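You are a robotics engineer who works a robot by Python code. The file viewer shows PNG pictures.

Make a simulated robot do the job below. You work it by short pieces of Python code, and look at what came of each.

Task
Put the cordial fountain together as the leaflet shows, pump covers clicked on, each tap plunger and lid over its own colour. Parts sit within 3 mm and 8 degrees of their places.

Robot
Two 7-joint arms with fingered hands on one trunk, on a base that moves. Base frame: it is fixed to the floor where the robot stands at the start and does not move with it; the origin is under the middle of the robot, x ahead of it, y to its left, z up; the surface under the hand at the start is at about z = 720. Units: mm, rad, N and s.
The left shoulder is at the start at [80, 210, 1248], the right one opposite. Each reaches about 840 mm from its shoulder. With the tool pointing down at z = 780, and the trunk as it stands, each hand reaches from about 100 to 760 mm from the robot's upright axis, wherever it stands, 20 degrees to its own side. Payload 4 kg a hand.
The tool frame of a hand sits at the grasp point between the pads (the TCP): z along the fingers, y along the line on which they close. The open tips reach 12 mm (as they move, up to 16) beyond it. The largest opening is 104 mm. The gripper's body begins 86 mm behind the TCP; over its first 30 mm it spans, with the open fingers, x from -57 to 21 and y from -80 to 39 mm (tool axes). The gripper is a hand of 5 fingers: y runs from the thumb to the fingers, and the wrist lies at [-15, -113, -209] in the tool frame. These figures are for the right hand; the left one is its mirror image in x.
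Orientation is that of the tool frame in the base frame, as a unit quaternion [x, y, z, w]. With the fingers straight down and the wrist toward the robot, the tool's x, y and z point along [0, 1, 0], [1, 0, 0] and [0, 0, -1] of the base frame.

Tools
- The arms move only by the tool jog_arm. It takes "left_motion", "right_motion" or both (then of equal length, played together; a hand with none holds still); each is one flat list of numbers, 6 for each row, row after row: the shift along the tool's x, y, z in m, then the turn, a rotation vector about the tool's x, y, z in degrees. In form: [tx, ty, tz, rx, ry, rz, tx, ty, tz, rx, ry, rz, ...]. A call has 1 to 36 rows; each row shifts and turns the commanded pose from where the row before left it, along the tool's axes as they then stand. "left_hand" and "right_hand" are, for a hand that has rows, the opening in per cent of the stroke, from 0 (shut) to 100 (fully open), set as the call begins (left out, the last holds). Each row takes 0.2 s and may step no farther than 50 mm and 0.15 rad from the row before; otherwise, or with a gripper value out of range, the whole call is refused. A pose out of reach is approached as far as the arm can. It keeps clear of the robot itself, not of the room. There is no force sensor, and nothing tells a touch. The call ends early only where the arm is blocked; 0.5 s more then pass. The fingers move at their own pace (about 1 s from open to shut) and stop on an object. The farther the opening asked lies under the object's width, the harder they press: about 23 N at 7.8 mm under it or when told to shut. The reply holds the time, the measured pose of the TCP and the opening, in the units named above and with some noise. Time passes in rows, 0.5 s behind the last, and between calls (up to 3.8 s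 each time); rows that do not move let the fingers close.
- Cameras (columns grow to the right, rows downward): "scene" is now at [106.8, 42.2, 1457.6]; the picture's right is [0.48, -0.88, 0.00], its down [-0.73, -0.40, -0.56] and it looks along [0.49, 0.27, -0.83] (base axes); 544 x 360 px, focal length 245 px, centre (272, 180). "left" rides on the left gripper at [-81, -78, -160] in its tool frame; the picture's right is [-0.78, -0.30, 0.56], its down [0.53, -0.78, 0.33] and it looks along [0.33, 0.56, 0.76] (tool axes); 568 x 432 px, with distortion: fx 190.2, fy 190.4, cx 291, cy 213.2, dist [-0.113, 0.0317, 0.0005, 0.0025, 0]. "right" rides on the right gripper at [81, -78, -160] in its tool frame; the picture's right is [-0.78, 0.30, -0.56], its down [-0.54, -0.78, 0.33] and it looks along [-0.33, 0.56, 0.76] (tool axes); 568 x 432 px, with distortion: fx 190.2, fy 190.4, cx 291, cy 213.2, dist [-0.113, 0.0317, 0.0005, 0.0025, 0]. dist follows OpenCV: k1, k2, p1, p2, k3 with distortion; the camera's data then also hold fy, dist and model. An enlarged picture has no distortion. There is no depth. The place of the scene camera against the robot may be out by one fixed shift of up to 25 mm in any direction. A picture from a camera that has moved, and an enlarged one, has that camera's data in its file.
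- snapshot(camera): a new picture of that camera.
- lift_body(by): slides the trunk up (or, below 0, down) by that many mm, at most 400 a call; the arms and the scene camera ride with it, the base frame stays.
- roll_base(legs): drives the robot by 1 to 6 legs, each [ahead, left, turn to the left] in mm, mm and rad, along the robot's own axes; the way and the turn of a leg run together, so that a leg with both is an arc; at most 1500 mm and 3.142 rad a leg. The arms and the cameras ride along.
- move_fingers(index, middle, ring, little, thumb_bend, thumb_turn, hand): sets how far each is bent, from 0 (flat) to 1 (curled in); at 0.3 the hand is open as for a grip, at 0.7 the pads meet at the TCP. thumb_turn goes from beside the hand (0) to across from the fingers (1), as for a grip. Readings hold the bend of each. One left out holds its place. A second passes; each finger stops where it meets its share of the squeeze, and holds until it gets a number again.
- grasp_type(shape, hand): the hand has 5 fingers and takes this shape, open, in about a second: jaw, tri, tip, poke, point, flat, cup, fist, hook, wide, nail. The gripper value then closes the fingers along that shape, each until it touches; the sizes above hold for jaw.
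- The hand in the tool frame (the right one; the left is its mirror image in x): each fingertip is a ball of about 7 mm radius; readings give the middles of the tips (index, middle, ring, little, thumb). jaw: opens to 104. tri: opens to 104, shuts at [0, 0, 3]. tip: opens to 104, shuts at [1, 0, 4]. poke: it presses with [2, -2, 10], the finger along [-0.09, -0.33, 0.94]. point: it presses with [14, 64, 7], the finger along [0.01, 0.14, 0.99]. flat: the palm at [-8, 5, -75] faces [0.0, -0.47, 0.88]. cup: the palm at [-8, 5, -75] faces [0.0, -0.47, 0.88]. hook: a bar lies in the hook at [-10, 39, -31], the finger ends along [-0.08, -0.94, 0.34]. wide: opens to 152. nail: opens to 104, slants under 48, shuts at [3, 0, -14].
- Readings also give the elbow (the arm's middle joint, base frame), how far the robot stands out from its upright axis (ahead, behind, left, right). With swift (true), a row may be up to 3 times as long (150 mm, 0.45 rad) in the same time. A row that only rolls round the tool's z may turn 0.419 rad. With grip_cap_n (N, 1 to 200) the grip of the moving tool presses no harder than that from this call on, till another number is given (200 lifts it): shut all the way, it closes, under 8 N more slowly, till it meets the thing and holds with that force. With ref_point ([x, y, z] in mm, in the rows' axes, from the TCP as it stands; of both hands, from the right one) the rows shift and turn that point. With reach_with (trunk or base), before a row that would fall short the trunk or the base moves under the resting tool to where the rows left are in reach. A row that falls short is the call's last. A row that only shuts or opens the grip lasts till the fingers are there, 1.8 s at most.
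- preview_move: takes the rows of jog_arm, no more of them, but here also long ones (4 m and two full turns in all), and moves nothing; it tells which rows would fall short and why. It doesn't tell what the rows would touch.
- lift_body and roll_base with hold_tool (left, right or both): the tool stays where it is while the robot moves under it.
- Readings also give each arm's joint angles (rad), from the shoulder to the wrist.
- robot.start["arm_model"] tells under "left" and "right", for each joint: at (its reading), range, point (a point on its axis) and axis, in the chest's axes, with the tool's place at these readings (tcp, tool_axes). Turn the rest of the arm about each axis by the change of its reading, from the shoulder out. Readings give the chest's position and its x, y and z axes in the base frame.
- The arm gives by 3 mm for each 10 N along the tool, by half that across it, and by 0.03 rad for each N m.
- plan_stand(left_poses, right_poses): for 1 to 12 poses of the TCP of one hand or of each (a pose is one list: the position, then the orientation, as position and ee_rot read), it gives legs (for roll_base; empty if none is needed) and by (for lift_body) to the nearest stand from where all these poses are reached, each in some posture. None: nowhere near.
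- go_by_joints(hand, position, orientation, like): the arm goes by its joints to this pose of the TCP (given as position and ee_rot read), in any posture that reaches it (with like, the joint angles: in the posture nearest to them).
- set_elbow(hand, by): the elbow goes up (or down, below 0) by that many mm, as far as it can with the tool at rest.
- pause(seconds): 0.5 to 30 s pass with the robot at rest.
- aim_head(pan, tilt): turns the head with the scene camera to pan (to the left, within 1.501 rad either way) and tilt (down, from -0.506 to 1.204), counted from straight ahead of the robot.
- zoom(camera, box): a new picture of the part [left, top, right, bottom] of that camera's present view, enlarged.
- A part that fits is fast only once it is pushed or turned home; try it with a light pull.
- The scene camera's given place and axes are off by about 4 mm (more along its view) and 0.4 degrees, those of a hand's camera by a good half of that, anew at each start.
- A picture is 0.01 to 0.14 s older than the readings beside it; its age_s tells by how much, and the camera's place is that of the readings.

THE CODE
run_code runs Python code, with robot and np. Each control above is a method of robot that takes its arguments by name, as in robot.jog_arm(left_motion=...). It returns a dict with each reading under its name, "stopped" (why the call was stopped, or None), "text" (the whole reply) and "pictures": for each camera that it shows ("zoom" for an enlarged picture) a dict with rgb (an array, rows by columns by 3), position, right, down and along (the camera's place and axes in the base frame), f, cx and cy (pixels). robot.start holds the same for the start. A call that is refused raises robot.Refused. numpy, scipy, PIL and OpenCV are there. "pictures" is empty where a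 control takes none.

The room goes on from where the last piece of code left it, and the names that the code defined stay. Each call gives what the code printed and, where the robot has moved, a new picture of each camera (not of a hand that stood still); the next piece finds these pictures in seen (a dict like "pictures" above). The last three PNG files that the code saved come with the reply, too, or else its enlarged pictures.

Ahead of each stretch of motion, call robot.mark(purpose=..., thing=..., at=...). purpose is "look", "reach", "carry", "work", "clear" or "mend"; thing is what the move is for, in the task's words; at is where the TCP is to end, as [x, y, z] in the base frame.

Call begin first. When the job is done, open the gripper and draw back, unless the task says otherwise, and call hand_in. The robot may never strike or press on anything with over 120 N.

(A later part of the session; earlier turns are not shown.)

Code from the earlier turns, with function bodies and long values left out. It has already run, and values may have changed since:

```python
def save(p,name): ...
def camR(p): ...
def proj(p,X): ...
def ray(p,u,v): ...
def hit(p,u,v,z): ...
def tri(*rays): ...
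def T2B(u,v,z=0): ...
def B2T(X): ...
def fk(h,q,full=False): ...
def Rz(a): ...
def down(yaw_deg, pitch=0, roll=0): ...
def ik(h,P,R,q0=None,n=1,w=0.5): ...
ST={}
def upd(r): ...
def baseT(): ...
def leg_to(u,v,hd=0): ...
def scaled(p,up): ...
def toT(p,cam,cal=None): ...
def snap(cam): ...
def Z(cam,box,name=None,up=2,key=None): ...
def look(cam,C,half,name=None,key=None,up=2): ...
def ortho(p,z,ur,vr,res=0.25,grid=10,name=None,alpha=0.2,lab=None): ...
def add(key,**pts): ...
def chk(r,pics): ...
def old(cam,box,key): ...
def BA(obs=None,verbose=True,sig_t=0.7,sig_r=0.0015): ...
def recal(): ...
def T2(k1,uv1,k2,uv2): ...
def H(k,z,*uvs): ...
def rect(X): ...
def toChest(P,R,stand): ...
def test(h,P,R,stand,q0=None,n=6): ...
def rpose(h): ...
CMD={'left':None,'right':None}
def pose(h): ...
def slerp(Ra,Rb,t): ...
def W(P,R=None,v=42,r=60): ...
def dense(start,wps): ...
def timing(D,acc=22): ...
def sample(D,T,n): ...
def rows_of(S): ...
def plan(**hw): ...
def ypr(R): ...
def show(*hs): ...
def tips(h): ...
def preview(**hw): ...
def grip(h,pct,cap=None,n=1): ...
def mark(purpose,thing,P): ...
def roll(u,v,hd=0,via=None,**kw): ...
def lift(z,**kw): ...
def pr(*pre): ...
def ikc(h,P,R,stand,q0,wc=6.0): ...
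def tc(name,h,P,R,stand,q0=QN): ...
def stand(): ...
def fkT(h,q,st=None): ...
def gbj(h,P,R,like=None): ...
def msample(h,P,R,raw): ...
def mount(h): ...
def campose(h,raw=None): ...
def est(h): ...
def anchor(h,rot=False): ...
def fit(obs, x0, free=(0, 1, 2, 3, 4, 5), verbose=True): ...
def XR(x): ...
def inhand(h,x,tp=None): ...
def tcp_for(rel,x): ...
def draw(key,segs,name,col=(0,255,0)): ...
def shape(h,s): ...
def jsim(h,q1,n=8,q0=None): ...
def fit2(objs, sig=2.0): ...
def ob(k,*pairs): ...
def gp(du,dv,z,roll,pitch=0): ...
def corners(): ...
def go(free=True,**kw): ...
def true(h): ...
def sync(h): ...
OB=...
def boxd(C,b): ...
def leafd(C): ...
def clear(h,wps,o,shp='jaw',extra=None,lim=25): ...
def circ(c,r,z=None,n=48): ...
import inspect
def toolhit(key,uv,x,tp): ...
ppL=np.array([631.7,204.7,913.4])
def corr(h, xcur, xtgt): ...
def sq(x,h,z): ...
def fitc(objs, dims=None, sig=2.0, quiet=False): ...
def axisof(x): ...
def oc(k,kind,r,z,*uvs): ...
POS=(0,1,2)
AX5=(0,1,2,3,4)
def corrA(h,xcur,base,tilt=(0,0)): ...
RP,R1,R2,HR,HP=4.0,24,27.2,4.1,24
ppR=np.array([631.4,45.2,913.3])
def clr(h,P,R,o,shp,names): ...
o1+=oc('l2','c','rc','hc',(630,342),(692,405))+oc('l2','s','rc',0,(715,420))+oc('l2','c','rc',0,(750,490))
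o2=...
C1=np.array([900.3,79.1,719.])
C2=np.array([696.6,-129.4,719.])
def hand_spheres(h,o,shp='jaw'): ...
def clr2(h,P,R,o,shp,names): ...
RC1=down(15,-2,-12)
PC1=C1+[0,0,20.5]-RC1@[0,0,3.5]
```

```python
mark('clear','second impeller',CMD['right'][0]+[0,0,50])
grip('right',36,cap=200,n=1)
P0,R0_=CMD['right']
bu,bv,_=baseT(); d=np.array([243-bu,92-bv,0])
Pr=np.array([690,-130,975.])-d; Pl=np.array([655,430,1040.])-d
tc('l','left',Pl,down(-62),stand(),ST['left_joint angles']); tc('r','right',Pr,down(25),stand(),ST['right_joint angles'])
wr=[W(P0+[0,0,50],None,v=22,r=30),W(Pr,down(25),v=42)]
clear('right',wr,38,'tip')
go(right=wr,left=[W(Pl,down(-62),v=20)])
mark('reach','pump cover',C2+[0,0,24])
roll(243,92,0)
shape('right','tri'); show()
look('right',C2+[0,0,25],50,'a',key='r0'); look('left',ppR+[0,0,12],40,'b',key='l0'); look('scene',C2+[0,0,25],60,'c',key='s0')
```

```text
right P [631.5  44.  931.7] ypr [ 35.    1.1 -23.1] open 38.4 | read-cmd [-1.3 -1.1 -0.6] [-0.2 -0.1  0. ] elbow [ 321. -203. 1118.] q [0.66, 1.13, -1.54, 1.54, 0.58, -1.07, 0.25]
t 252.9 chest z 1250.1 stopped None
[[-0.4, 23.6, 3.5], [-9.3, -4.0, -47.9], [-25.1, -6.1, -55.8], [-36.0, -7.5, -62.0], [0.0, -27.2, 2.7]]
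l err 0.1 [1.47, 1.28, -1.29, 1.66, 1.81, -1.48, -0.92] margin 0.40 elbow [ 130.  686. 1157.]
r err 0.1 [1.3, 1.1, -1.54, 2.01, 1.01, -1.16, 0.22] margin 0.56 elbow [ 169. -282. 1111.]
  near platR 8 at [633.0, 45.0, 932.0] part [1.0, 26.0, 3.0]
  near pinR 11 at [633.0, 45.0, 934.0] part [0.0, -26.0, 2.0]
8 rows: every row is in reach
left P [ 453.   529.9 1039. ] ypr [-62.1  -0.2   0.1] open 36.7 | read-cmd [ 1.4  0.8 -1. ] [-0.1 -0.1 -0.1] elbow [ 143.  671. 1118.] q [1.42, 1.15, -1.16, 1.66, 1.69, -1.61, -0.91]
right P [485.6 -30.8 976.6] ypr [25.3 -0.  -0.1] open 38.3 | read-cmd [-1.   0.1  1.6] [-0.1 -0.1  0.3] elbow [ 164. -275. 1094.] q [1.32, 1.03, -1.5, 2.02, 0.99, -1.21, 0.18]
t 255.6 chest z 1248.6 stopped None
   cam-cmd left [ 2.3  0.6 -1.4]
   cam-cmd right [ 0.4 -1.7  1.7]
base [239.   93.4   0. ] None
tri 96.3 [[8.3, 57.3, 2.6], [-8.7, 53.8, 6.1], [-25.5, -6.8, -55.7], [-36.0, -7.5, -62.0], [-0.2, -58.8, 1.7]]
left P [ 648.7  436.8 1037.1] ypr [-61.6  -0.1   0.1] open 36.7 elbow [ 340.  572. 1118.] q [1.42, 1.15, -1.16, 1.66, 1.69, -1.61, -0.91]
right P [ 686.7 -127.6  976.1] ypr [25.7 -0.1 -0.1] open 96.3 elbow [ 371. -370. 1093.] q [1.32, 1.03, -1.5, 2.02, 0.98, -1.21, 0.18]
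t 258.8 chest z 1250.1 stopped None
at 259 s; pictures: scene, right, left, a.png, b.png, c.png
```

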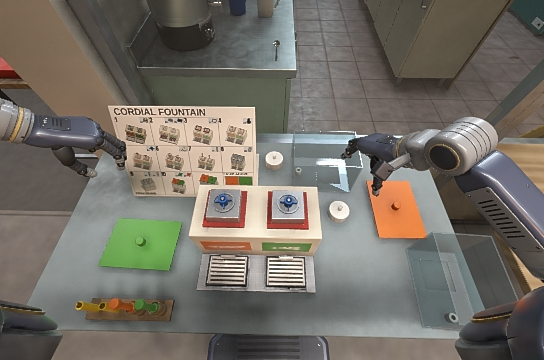

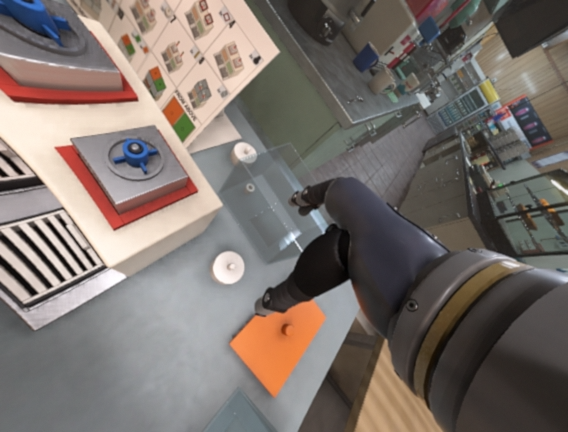

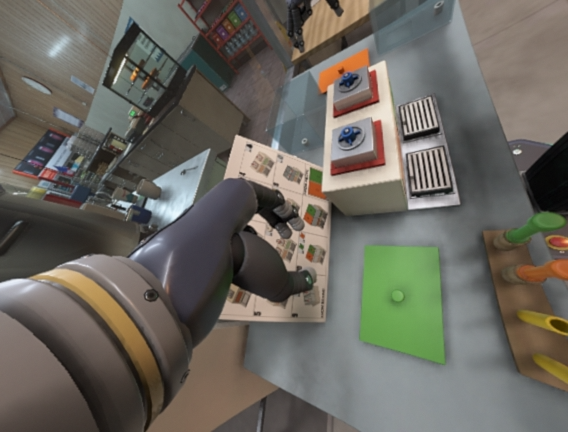

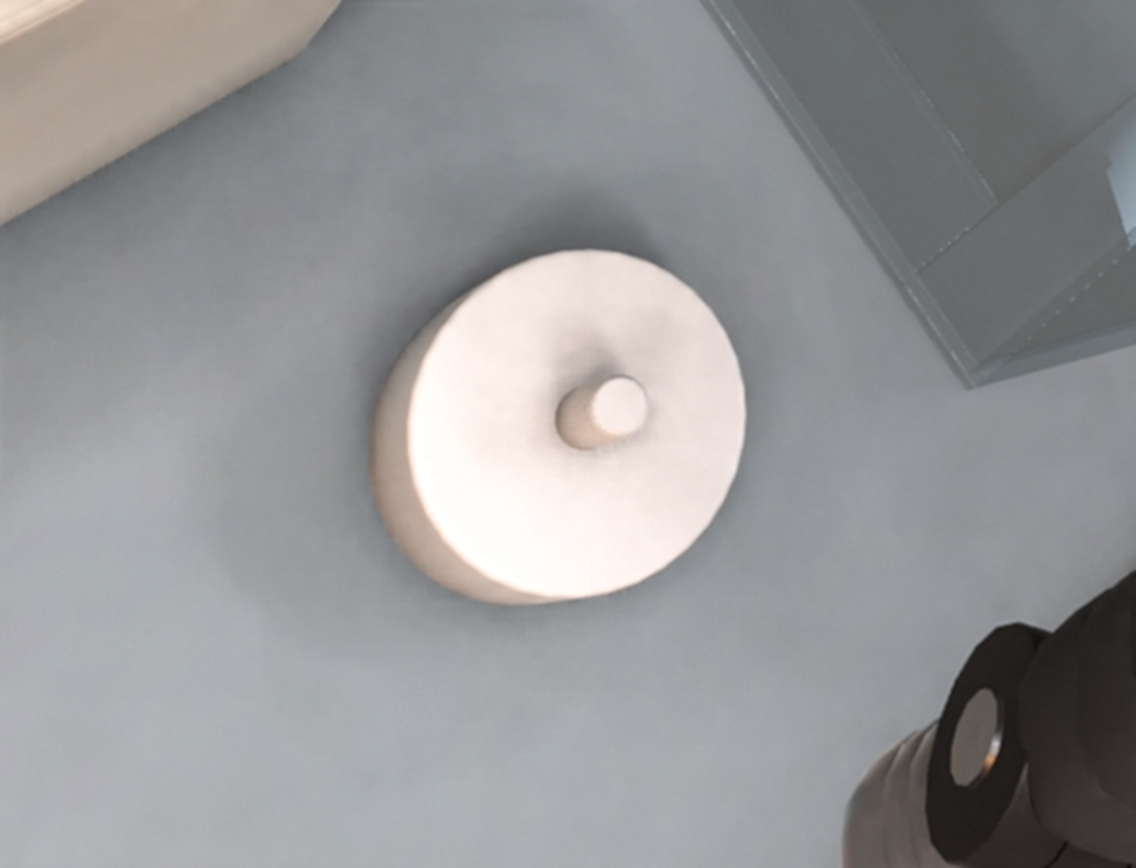

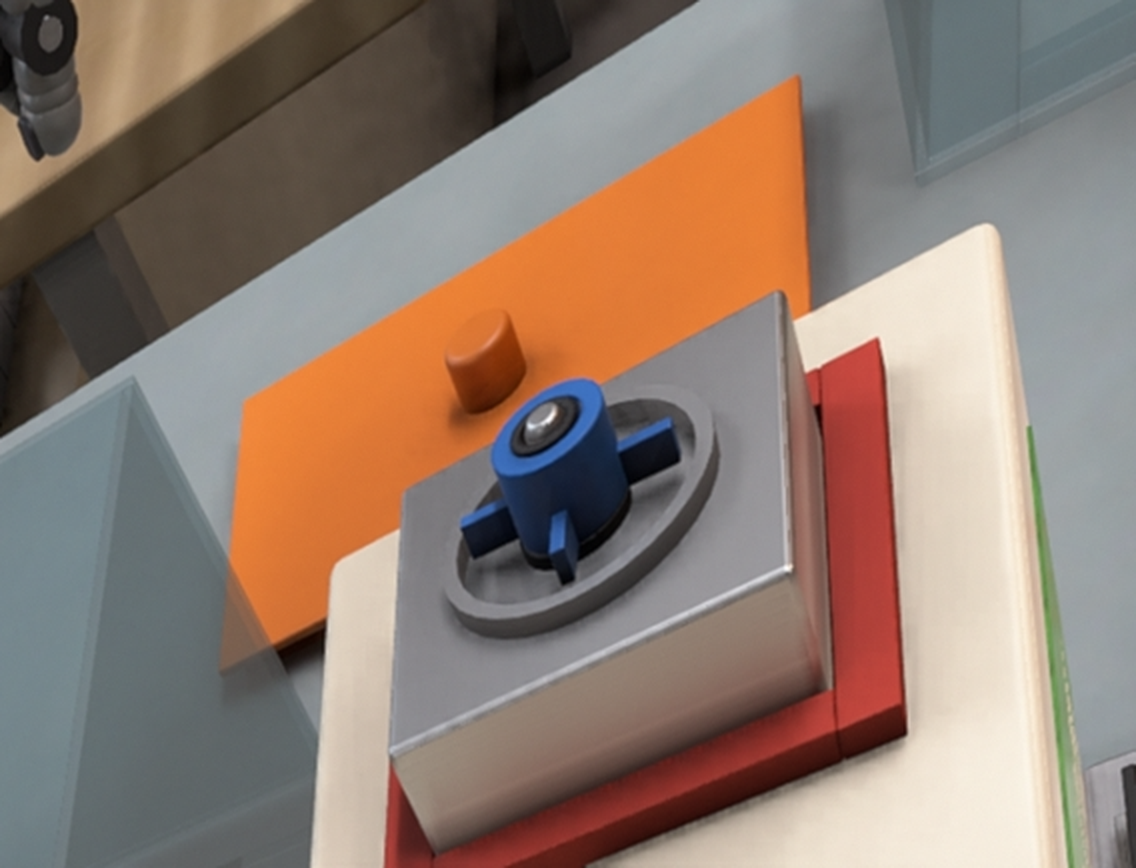

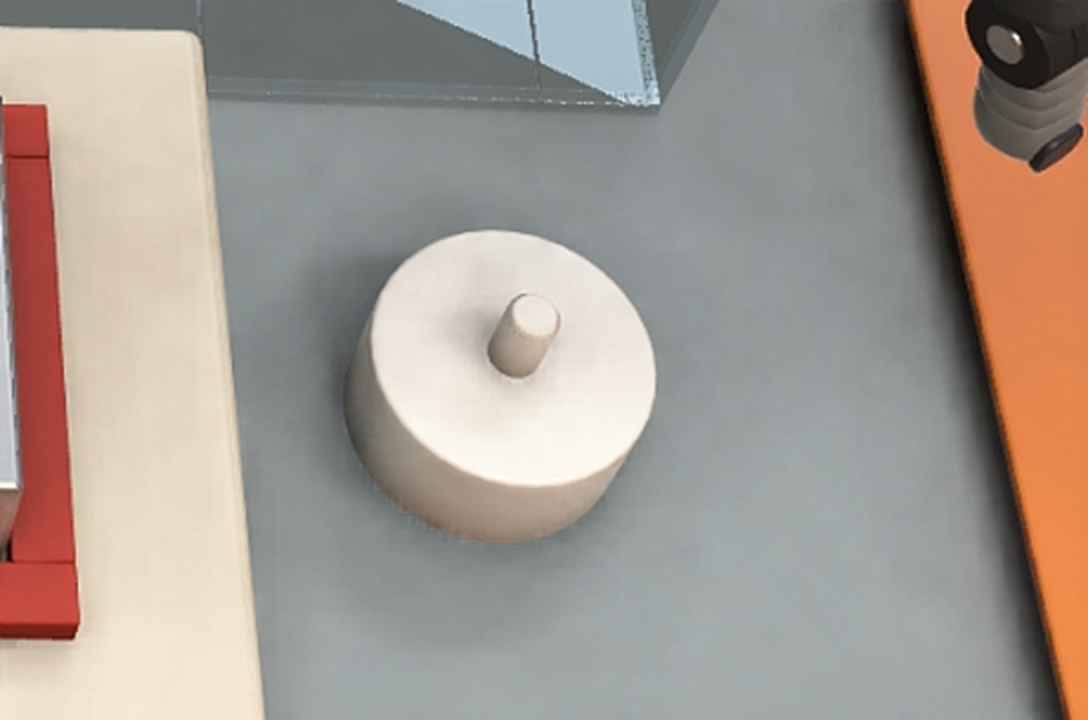

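```python
RC,HC,RN,HN=31.6,31.9,5.7,51.8
o=oc('r0','c',RC,HC,(408,435),(590,249),(746,412),(560,598))+oc('r0','c',RC,0,(371,450),(510,605))+oc('r0','p',0,HN,(619,405))
o+=oc('s0','c',RC,HC,(371,335),(495,229),(657,378),(535,486))+oc('s0','c',RC,0,(344,400),(505,544))+oc('s0','p',0,HN,(534,316))
(xc,),_=fitc([(o,[*C2,0,0],POS)])
sync('right')
Rg=down(25); Pg=xc[:3]+[0,0,20.5]-Rg@[0,0,3.7]
wp=[W(Pg+[0,0,60],Rg,v=42,r=30),W(Pg,Rg,v=18)]
clear('right',wp,80,'tri')
go(right=wp,rg=76)
print(ST['right_fingertips'])
look('right',C2+[0,0,25],50,'a',key='r0'); look('scene',C2+[0,0,25],60,'c',key='s0')
```

```text
fit [ 695.9 -129.5  720.4    0.     0. ]
dims {} res [1, 1, 1, 1, 2, 1, 1, 0, 1, 1, 0, 0, 1, 1] shifts {'r0': [-0.3, 0.5, 0.3], 's0': [0.3, -0.5, -0.3]}
  near B1 21 at [696.0, -129.0, 760.0] part [-12.0, 53.0, -34.0]
  near C2 -1 at [696.0, -129.0, 756.0] part [9.0, 47.0, 3.0]
9 rows: every row is in reach
right P [ 697. -127.  744.] ypr [25.2  0.1  0.2] open 81.0 | read-cmd [ 1.1  2.5 -0.6] [0.2 0.2 0.2] elbow [ 332. -309. 1018.] q [1.42, 0.67, -1.91, 1.49, 0.72, -0.65, -0.1]
t 261.2 chest z 1250.3 stopped None
   cam-cmd right [ 1.3  0.8 -0.7]
[[8.0, 46.4, 4.1], [-9.3, 46.3, 3.8], [-25.5, -6.8, -55.7], [-36.0, -7.5, -62.0], [0.7, -48.8, 3.4]]
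at 261 s; pictures: scene, right, a.png, c.png
```

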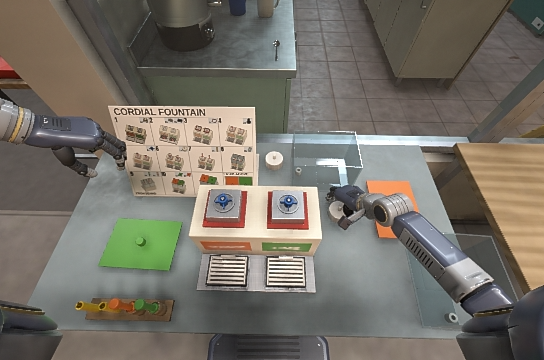

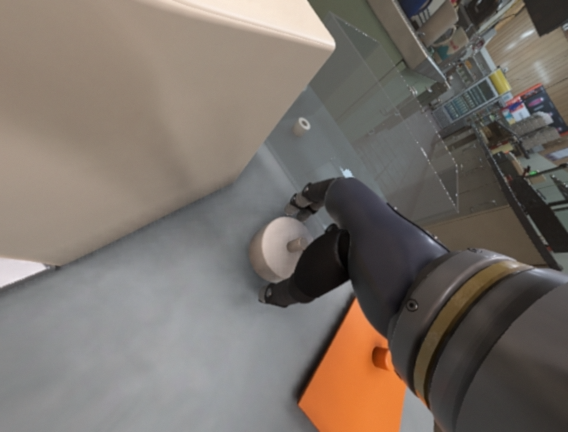

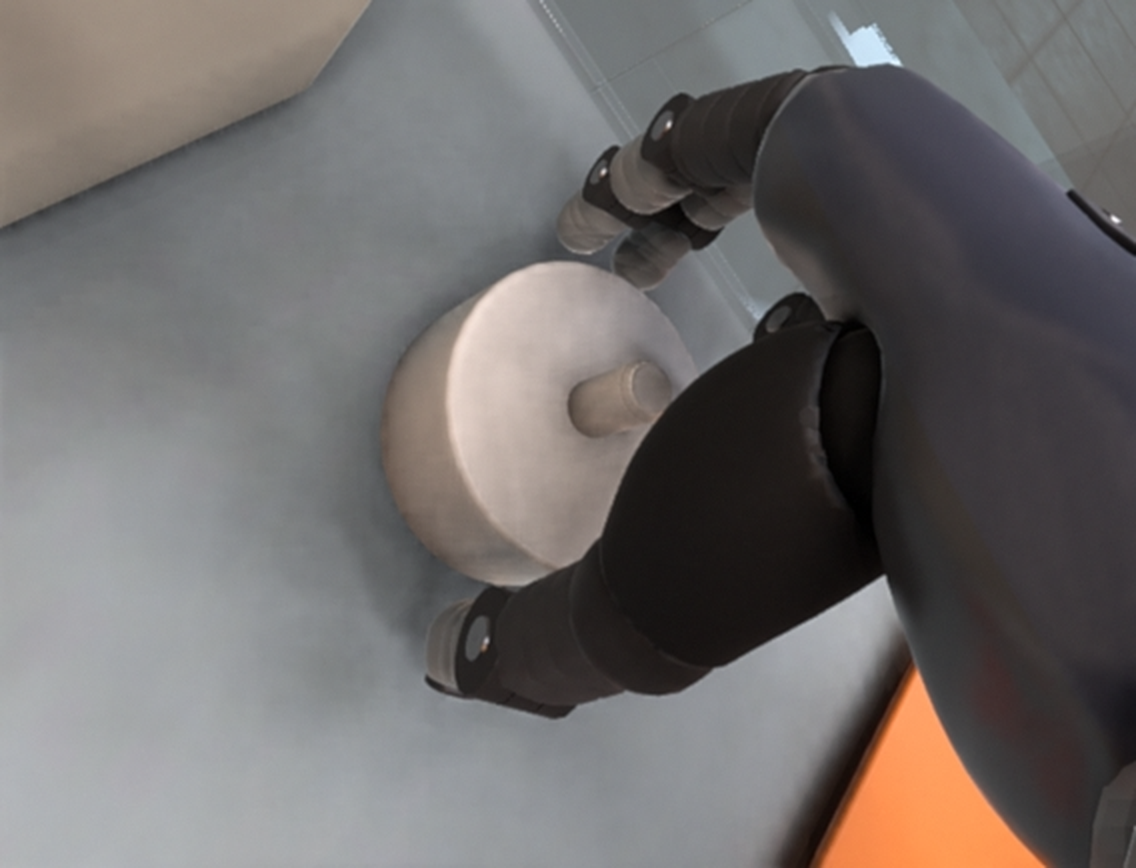

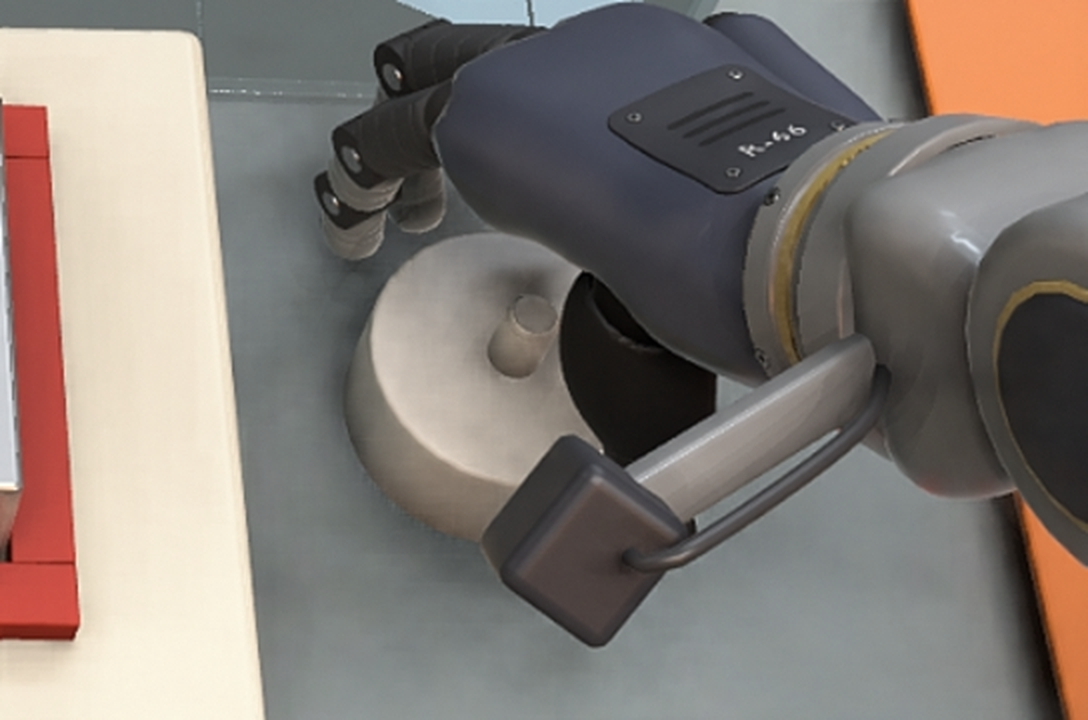

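```python
grip('right',0,cap=200,n=4)
P,R=est('right'); tb=R.T@(xc[:3]-P); print(tb)
tb=np.array([0,-0.5,24.0])
P0,R0_=CMD['right']
Rh=down(50); Ph=ppL+[0,0,10]-Rh@tb
wp=[W(P0+[0,0,40],None,v=18,r=25),W(P0+[-25,5,250],down(32),v=46,r=80),W(Ph+[0,0,42],Rh,v=46,r=25),W(Ph,Rh,v=16)]
OB.pop('C2',None); OB['pinL']=((610,183,913),(653,226,937)); OB['pinR']=((610,24,913),(653,66,937))
clear('right',wp,63,'tri',[((27*np.cos(a),27*np.sin(a),19),5) for a in np.arange(0,6.28,0.52)])
print(ST['right_opening'])
mark('carry','pump cover',ppL+[0,0,24])
look('right',C2+[0,0,25],50,'a',key='r0')
```

```text
right P [ 697.1 -127.2  744.4] ypr [25.2  0.   0.1] open 51.6 | read-cmd [ 1.3  2.3 -0.2] [0.1 0.1 0.2] elbow [ 332. -309. 1018.] q [1.42, 0.67, -1.91, 1.49, 0.71, -0.65, -0.09]
t 263.4 chest z 1250.3 stopped None
[[8.5, 31.1, 4.6], [-7.9, 32.6, 3.9], [-24.5, -7.4, -63.2], [-36.7, -6.5, -68.0], [0.9, -38.1, 2.7]]
[-0.6 -1.7 24. ]
  near platL 10 at [632.0, 205.0, 947.0] part [27.0, 0.0, 19.0]
  near pinL -5 at [632.0, 205.0, 955.0] part [27.0, 0.0, 19.0]
51.6
at 263 s; pictures: scene, right, a.png
```

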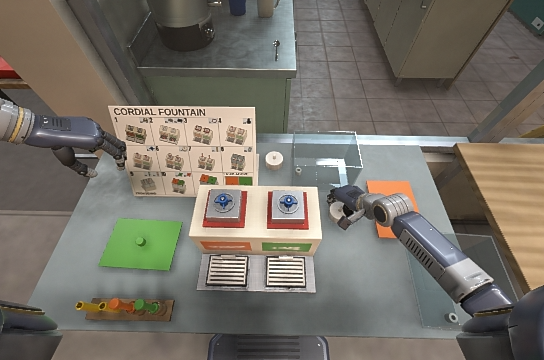

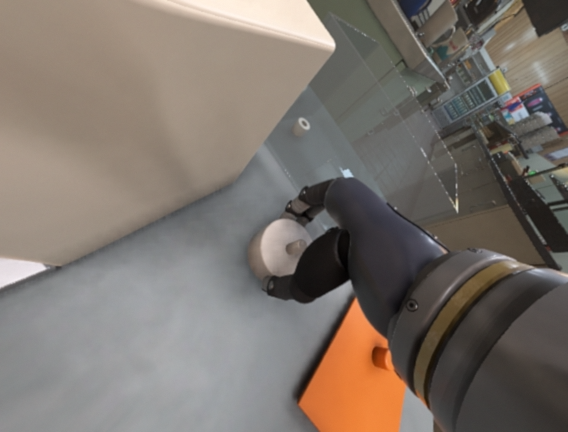

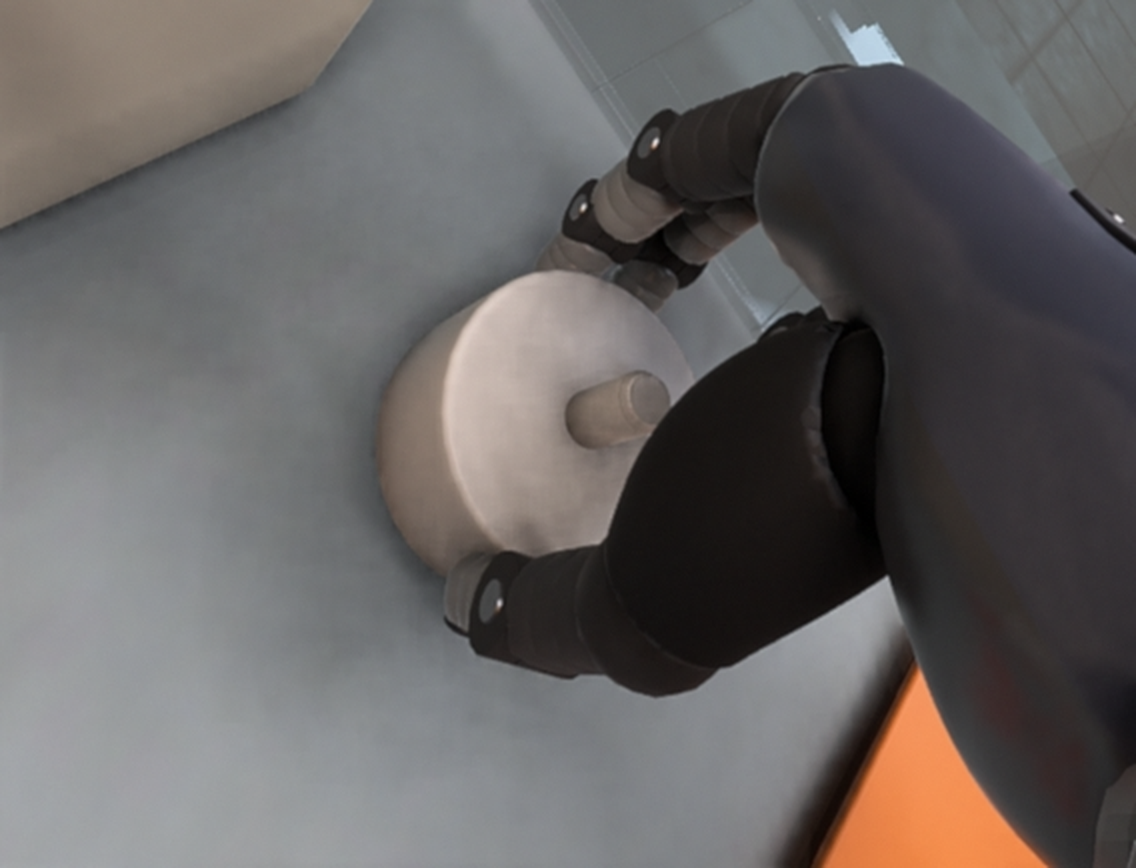

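```python
tb=np.array([0,-3.0,24.0]); Ph=ppL+[0,0,11]-Rh@tb
wp=[W(P0+[0,0,40],None,v=18,r=25),W(P0+[-25,5,250],down(32),v=46,r=80),W(Ph+[0,0,42],Rh,v=46,r=25),W(Ph,Rh,v=16)]
go(right=wp)
print(ST['right_fingertips'])
c=ppL+[0,0,22]
look('right',c,45,'a',key='r0'); look('left',c,45,'b',key='l0'); look('scene',c,50,'c',key='s0')
```

```text
17 rows: every row is in reach
right P [633.6 206.  949.1] ypr [49.9  0.   0.1] open 51.2 | read-cmd [-0.  -1.   0.7] [ 0.1  0.1 -0.1] elbow [ 569. -184. 1092.] q [0.2, 1.04, -1.48, 1.77, 0.67, -1.23, 0.67]
t 267.3 chest z 1250.3 stopped None
   cam-cmd right [-0.1 -0.9  0.3]
[[8.0, 31.5, 4.1], [-8.7, 32.0, 3.4], [-24.9, -3.4, -66.6], [-37.0, -6.5, -71.3], [2.3, -37.6, 2.7]]
at 267 s; pictures: scene, right, a.png, b.png, c.png
```

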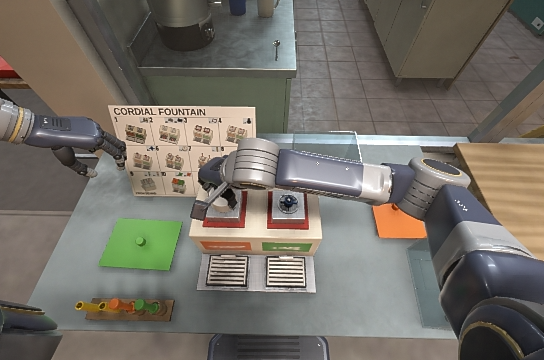

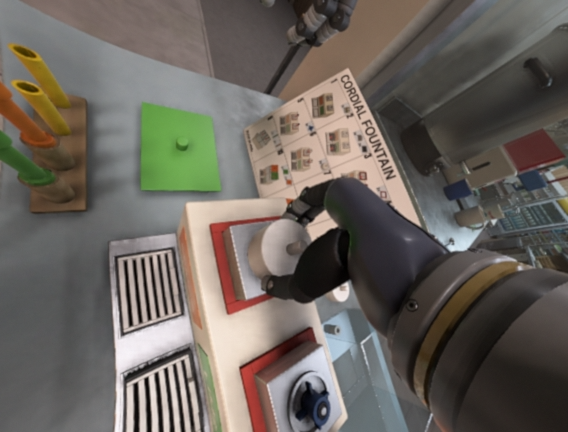

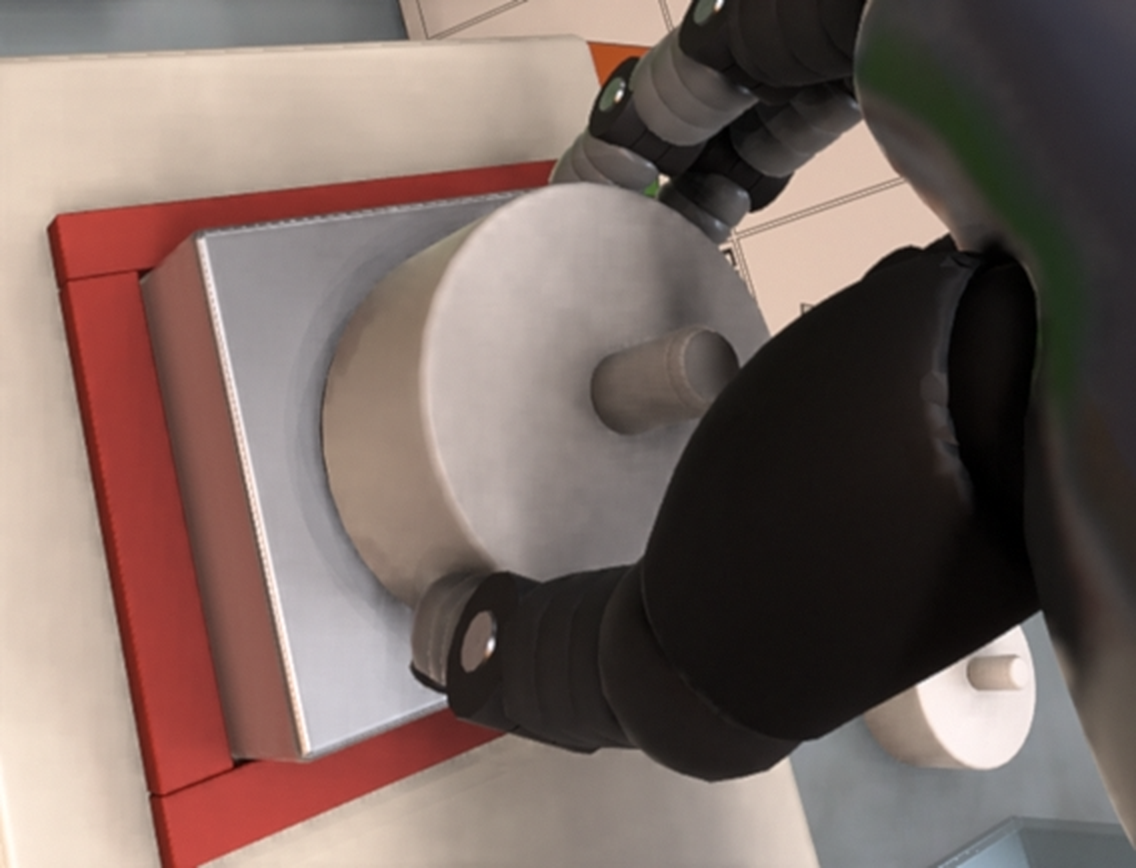

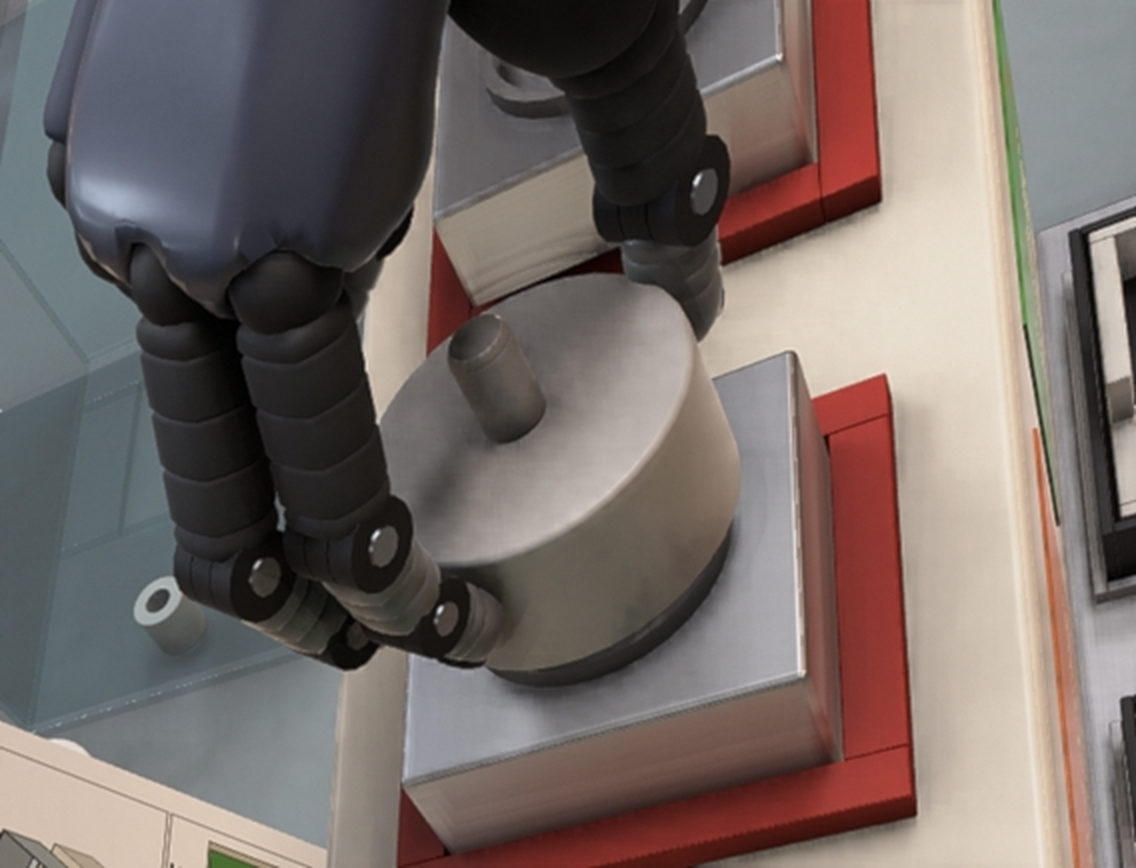

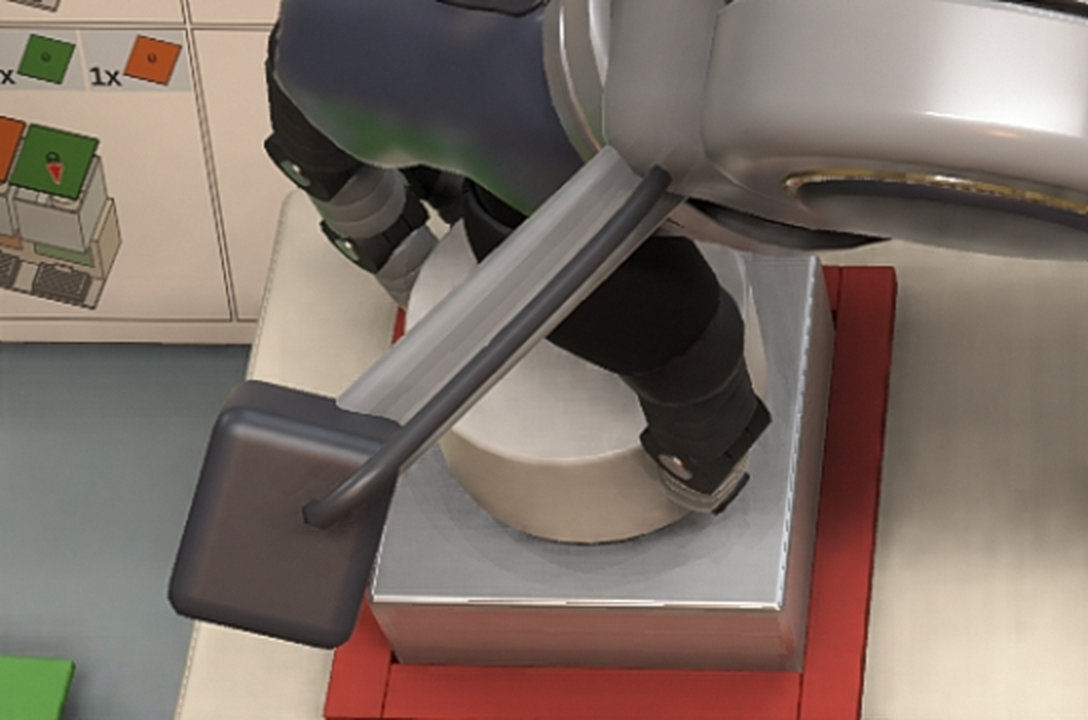

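```python
src=inspect.getsource(fitc).replace("r=d.get(r,r); z=d.get(z,z);","r=d.get(r,r) if kind!='q' else r; z=d.get(z,z);").replace("if kind=='p': out","if kind=='q': out.append(proj(PIC[k],c+Rz(np.radians(FY))@[r[0]*d.get('ph',38.3),r[1]*d.get('ph',38.3),0]-sh[keys.index(k)])[0]-uv)\n                elif kind=='p': out")
exec(src)
def oq(k,z,**kw): return [(k,'q',dict(FL=(-1,1),FR=(-1,-1),BL=(1,1),BR=(1,-1))[n],z,np.array(uv,float)) for n,uv in kw.items()]
oc_=oc('r0','c',RC,HC,(422,380),(585,182),(480,552),(700,222),(760,312))+oc('r0','c',RC,0,(322,430),(380,580),(345,330))+oc('r0','p',0,HN,(710,363))+oc('r0','c',RN,HC,(590,392))
oc_+=oc('l0','c',RC,HC,(610,273),(697,350),(470,566),(620,490),(420,365))+oc('l0','c',RC,0,(520,671),(741,480),(650,620))+oc('l0','p',0,HN,(476,337))+oc('l0','c',RN,HC,(505,442))
oc_+=oc('s0','c',RC,HC,(570,464),(405,320),(470,440),(743,270))+oc('s0','c',RC,0,(595,542),(490,505),(767,385))
op=oq('r0',-0.5,FL=(200,236),FR=(306,754))+oq('l0',-0.5,FL=(802,674),FR=(793,353),BL=(405,783))+oq('s0',-0.5,FL=(372,601),FR=(779,607),BR=(815,258))+oc('l0','c',R2,0,(545,687),(680,630),(722,572))
(xc,xp),D=fitc([(oc_,[*(ppL+[0,0,11]),0,0],AX5),(op,[*ppL,0,0],POS)],dict(ph=38.3))
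print(xc[:3]-xp[:3])
```

```text
fit [633.  202.8 923.6   0.6  -0.2]
fit [632.6 204.9 913.4   0.    0. ]
dims {'ph': 38.7} res [1, 1, 1, 4, 4, 1, 1, 0, 2, 1, 1, 3, 2, 1, 1, 2, 0, 1, 2, 2, 0, 1, 1, 1, 0, 5, 0, 1, 1, 1, 1, 2, 3, 0, 2, 1, 1, 1] shifts {'r0': [0.2, 1.2, -0.2], 'l0': [-0.1, -0.9, -0.6], 's0': [-0.0, -0.3, 0.8]}
[ 0.4 -2.1 10.1]
at 267 s; pictures: none, as the robot has not moved
```

```python
xcL,xpL=xc.copy(),xp.copy()
P1,R1_=corrA('right',xc,xp[:3]+[0,0,6.5]); P2,_=corrA('right',xc,xp[:3]+[0,0,0])
go(right=[W(P1,R1_,v=3,r=0.5),W(P2,R1_,v=2.5)],free=False)
print(ST['right_fingertips'])
c=ppL+[0,0,14]
look('right',c,42,'a',key='r0'); look('left',c,42,'b',key='l0'); look('scene',c,45,'c',key='s0')
```

```text
5 rows: every row is in reach
right P [634.1 210.2 942.3] ypr [49.9  0.1 -0.7] open 50.6 | read-cmd [1.2 1.  4. ] [-0.3  0.2 -0.1] elbow [ 570. -181. 1092.] q [0.17, 1.03, -1.49, 1.75, 0.64, -1.23, 0.68]
t 268.6 chest z 1250.7 stopped None
   cam-cmd right [-0.6  1.4  3.3]
[[9.3, 31.0, 3.9], [-8.7, 32.0, 3.4], [-24.9, -3.4, -66.6], [-37.0, -6.5, -71.3], [-0.9, -38.4, 3.3]]
at 269 s; pictures: scene, right, a.png, b.png, c.png
```

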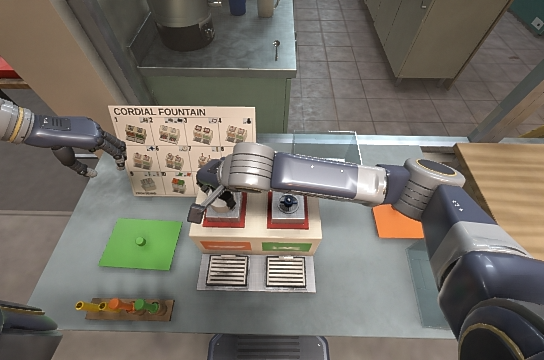

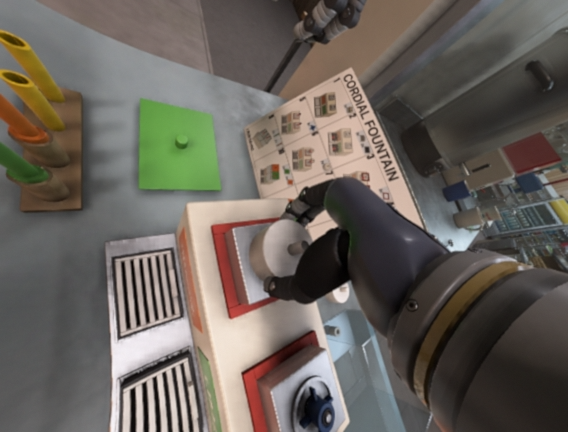

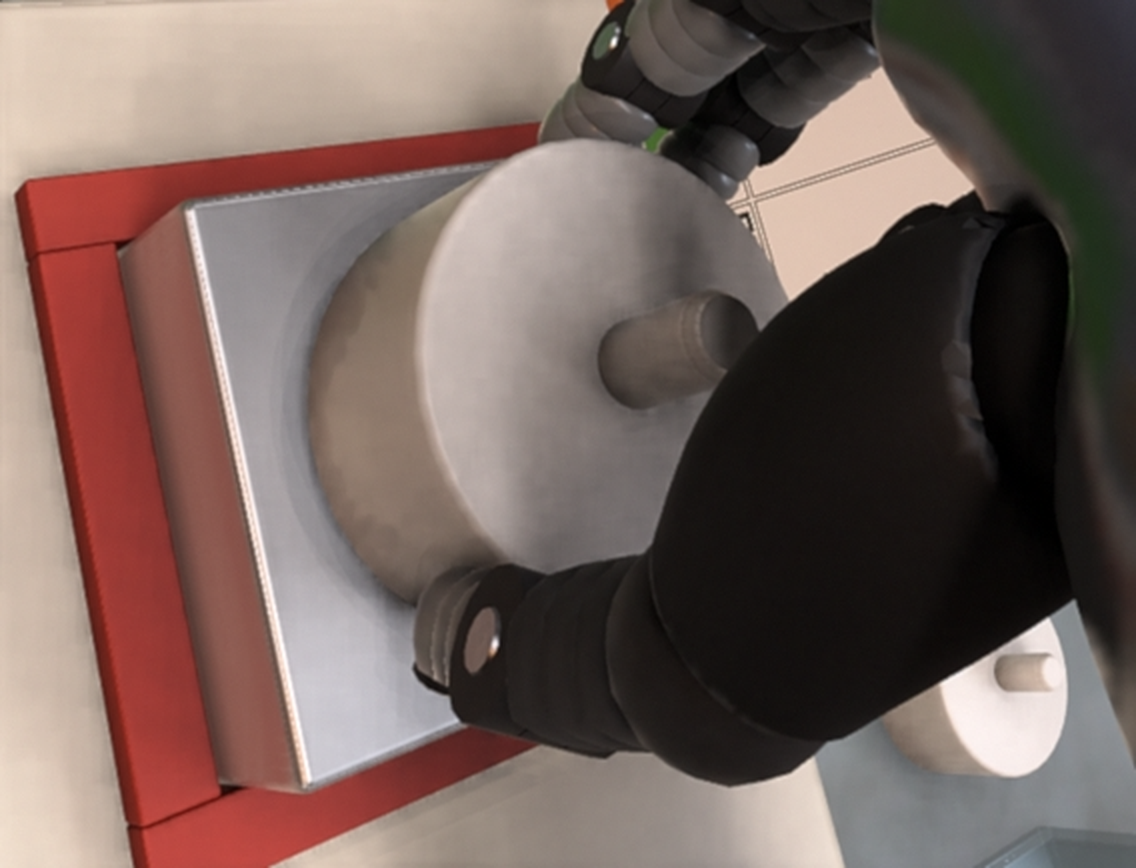

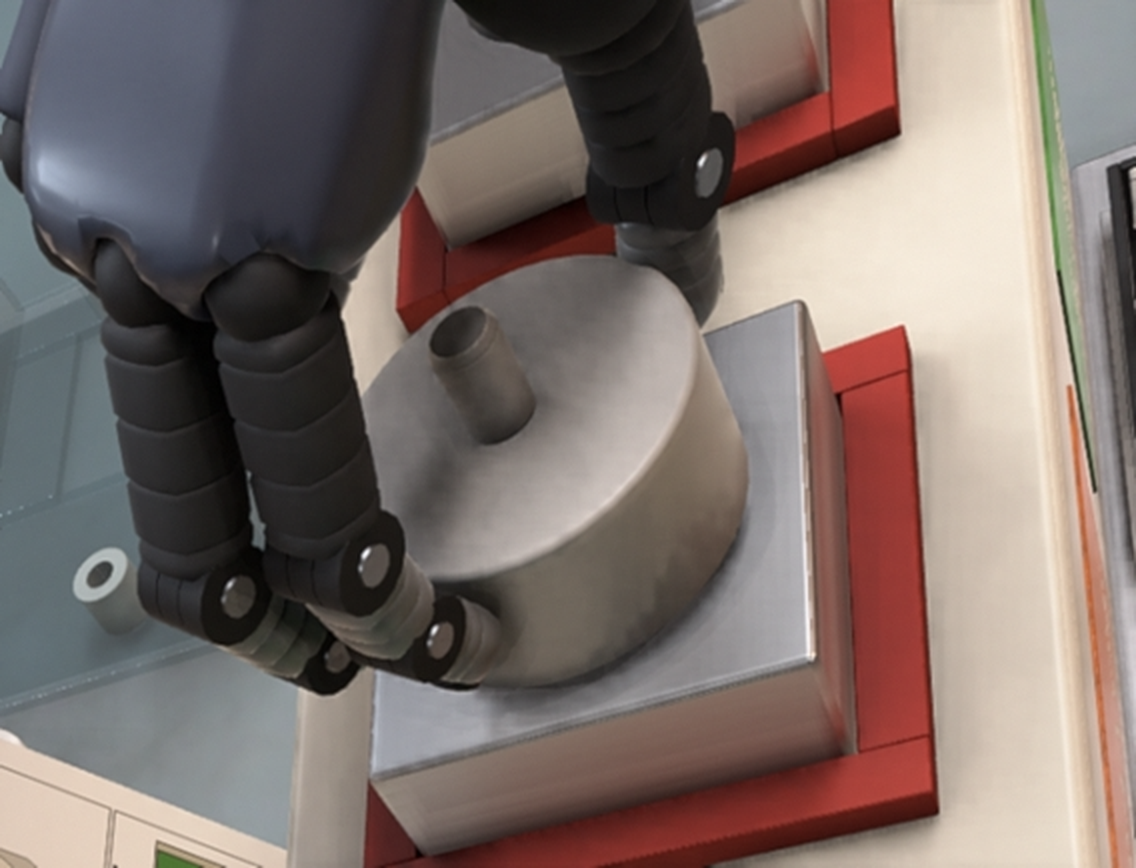

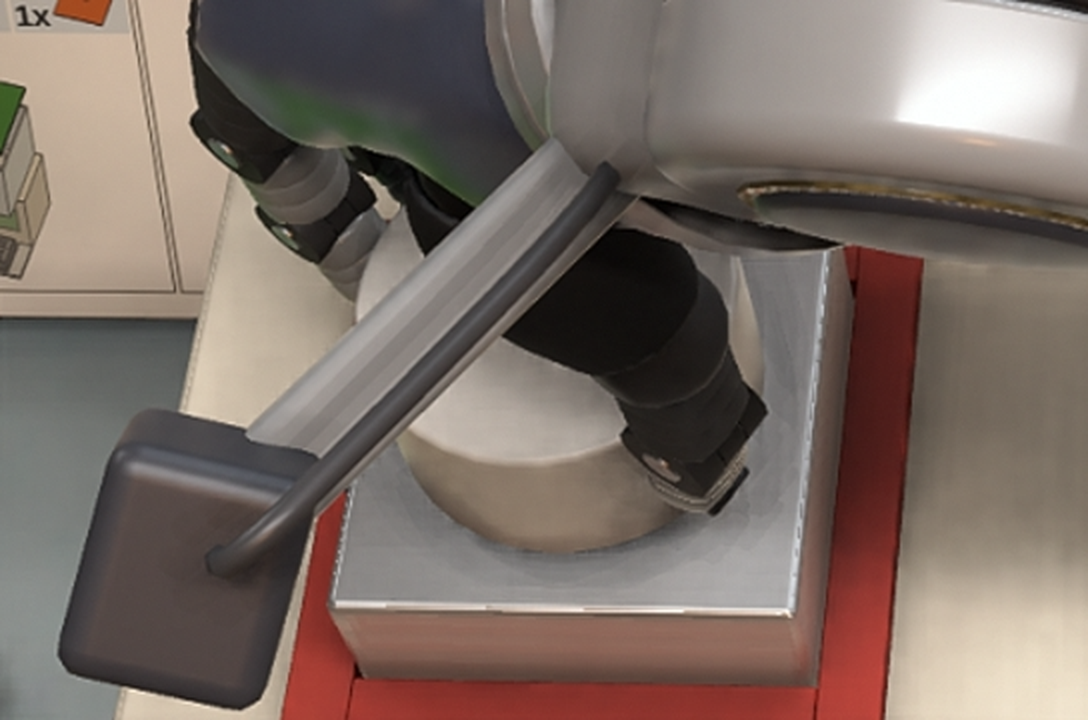

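```python
oc_=oc('r0','c',RC,HC,(417,345),(585,139),(485,535),(715,187),(775,275))+oc('r0','c',RC,0,(307,410),(370,570),(335,295))+oc('r0','p',0,HN,(729,331))+oc('r0','c',RN,HC,(598,362))
oc_+=oc('l0','c',RC,HC,(595,255),(701,345),(450,581),(620,495),(400,348))+oc('l0','c',RC,0,(520,688),(748,475),(650,638))+oc('l0','p',0,HN,(459,331))+oc('l0','c',RN,HC,(492,444))
oc_+=oc('s0','c',RC,HC,(540,465),(356,305),(430,440),(733,270))+oc('s0','c',RC,0,(570,552),(455,513),(765,375))
op=oq('r0',-0.5,FL=(191,207),FR=(308,786))+oq('l0',-0.5,FL=(811,658),FR=(799,302),BL=(372,779))+oq('s0',-0.5,FL=(333,606),FR=(790,614))
(xc,xp),D=fitc([(oc_,[*(ppL+[0,0,3]),0,0],AX5),(op,[*ppL,0,0],POS)],dict(ph=38.5))
print(xc[:3]-xp[:3])
```

```text
fit [633.2 205.7 917.6   0.8   1.3]
fit [632.6 204.9 912.8   0.    0. ]
dims {'ph': 38.8} res [1, 1, 1, 2, 4, 2, 1, 0, 2, 1, 3, 4, 0, 1, 1, 1, 2, 1, 3, 2, 1, 0, 2, 3, 1, 5, 2, 1, 1, 2, 0, 2, 3, 1] shifts {'r0': [0.7, 1.3, 0.5], 'l0': [-0.5, -0.8, -1.1], 's0': [-0.2, -0.5, 0.6]}
[0.6 0.9 4.8]
at 269 s; pictures: none, as the robot has not moved
```

```python
P0,R0_=CMD['right']
mark('work','pump cover',P0)
go(right=[W(P0+[0,0,4.2],None,v=4.2,r=0.2),W(P0+[-0.7,-1.1,4.2],None,v=1.3,r=0.2),W(P0+[-0.7,-1.1,-1.0],None,v=2.5)],free=False)
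print(ST['right_fingertips'])
look('right',c,42,'a',key='r0'); look('left',c,42,'b',key='l0'); look('scene',c,45,'c',key='s0')
```

```text
5 rows: every row is in reach
right P [633.1 208.2 937.5] ypr [50.  -0.2 -0.8] open 50.0 | read-cmd [0.8 0.1 0.2] [-0.1 -0.1  0. ] elbow [ 567. -183. 1087.] q [0.19, 1.02, -1.5, 1.76, 0.63, -1.22, 0.68]
t 270.0 chest z 1250.7 stopped None
   cam-cmd right [ 1.5 -0.3  1.2]
[[9.3, 31.0, 3.9], [-8.7, 32.0, 3.4], [-24.9, -3.4, -66.6], [-37.0, -6.5, -71.3], [1.1, -37.6, 2.6]]
at 270 s; pictures: scene, right, a.png, b.png, c.png
```

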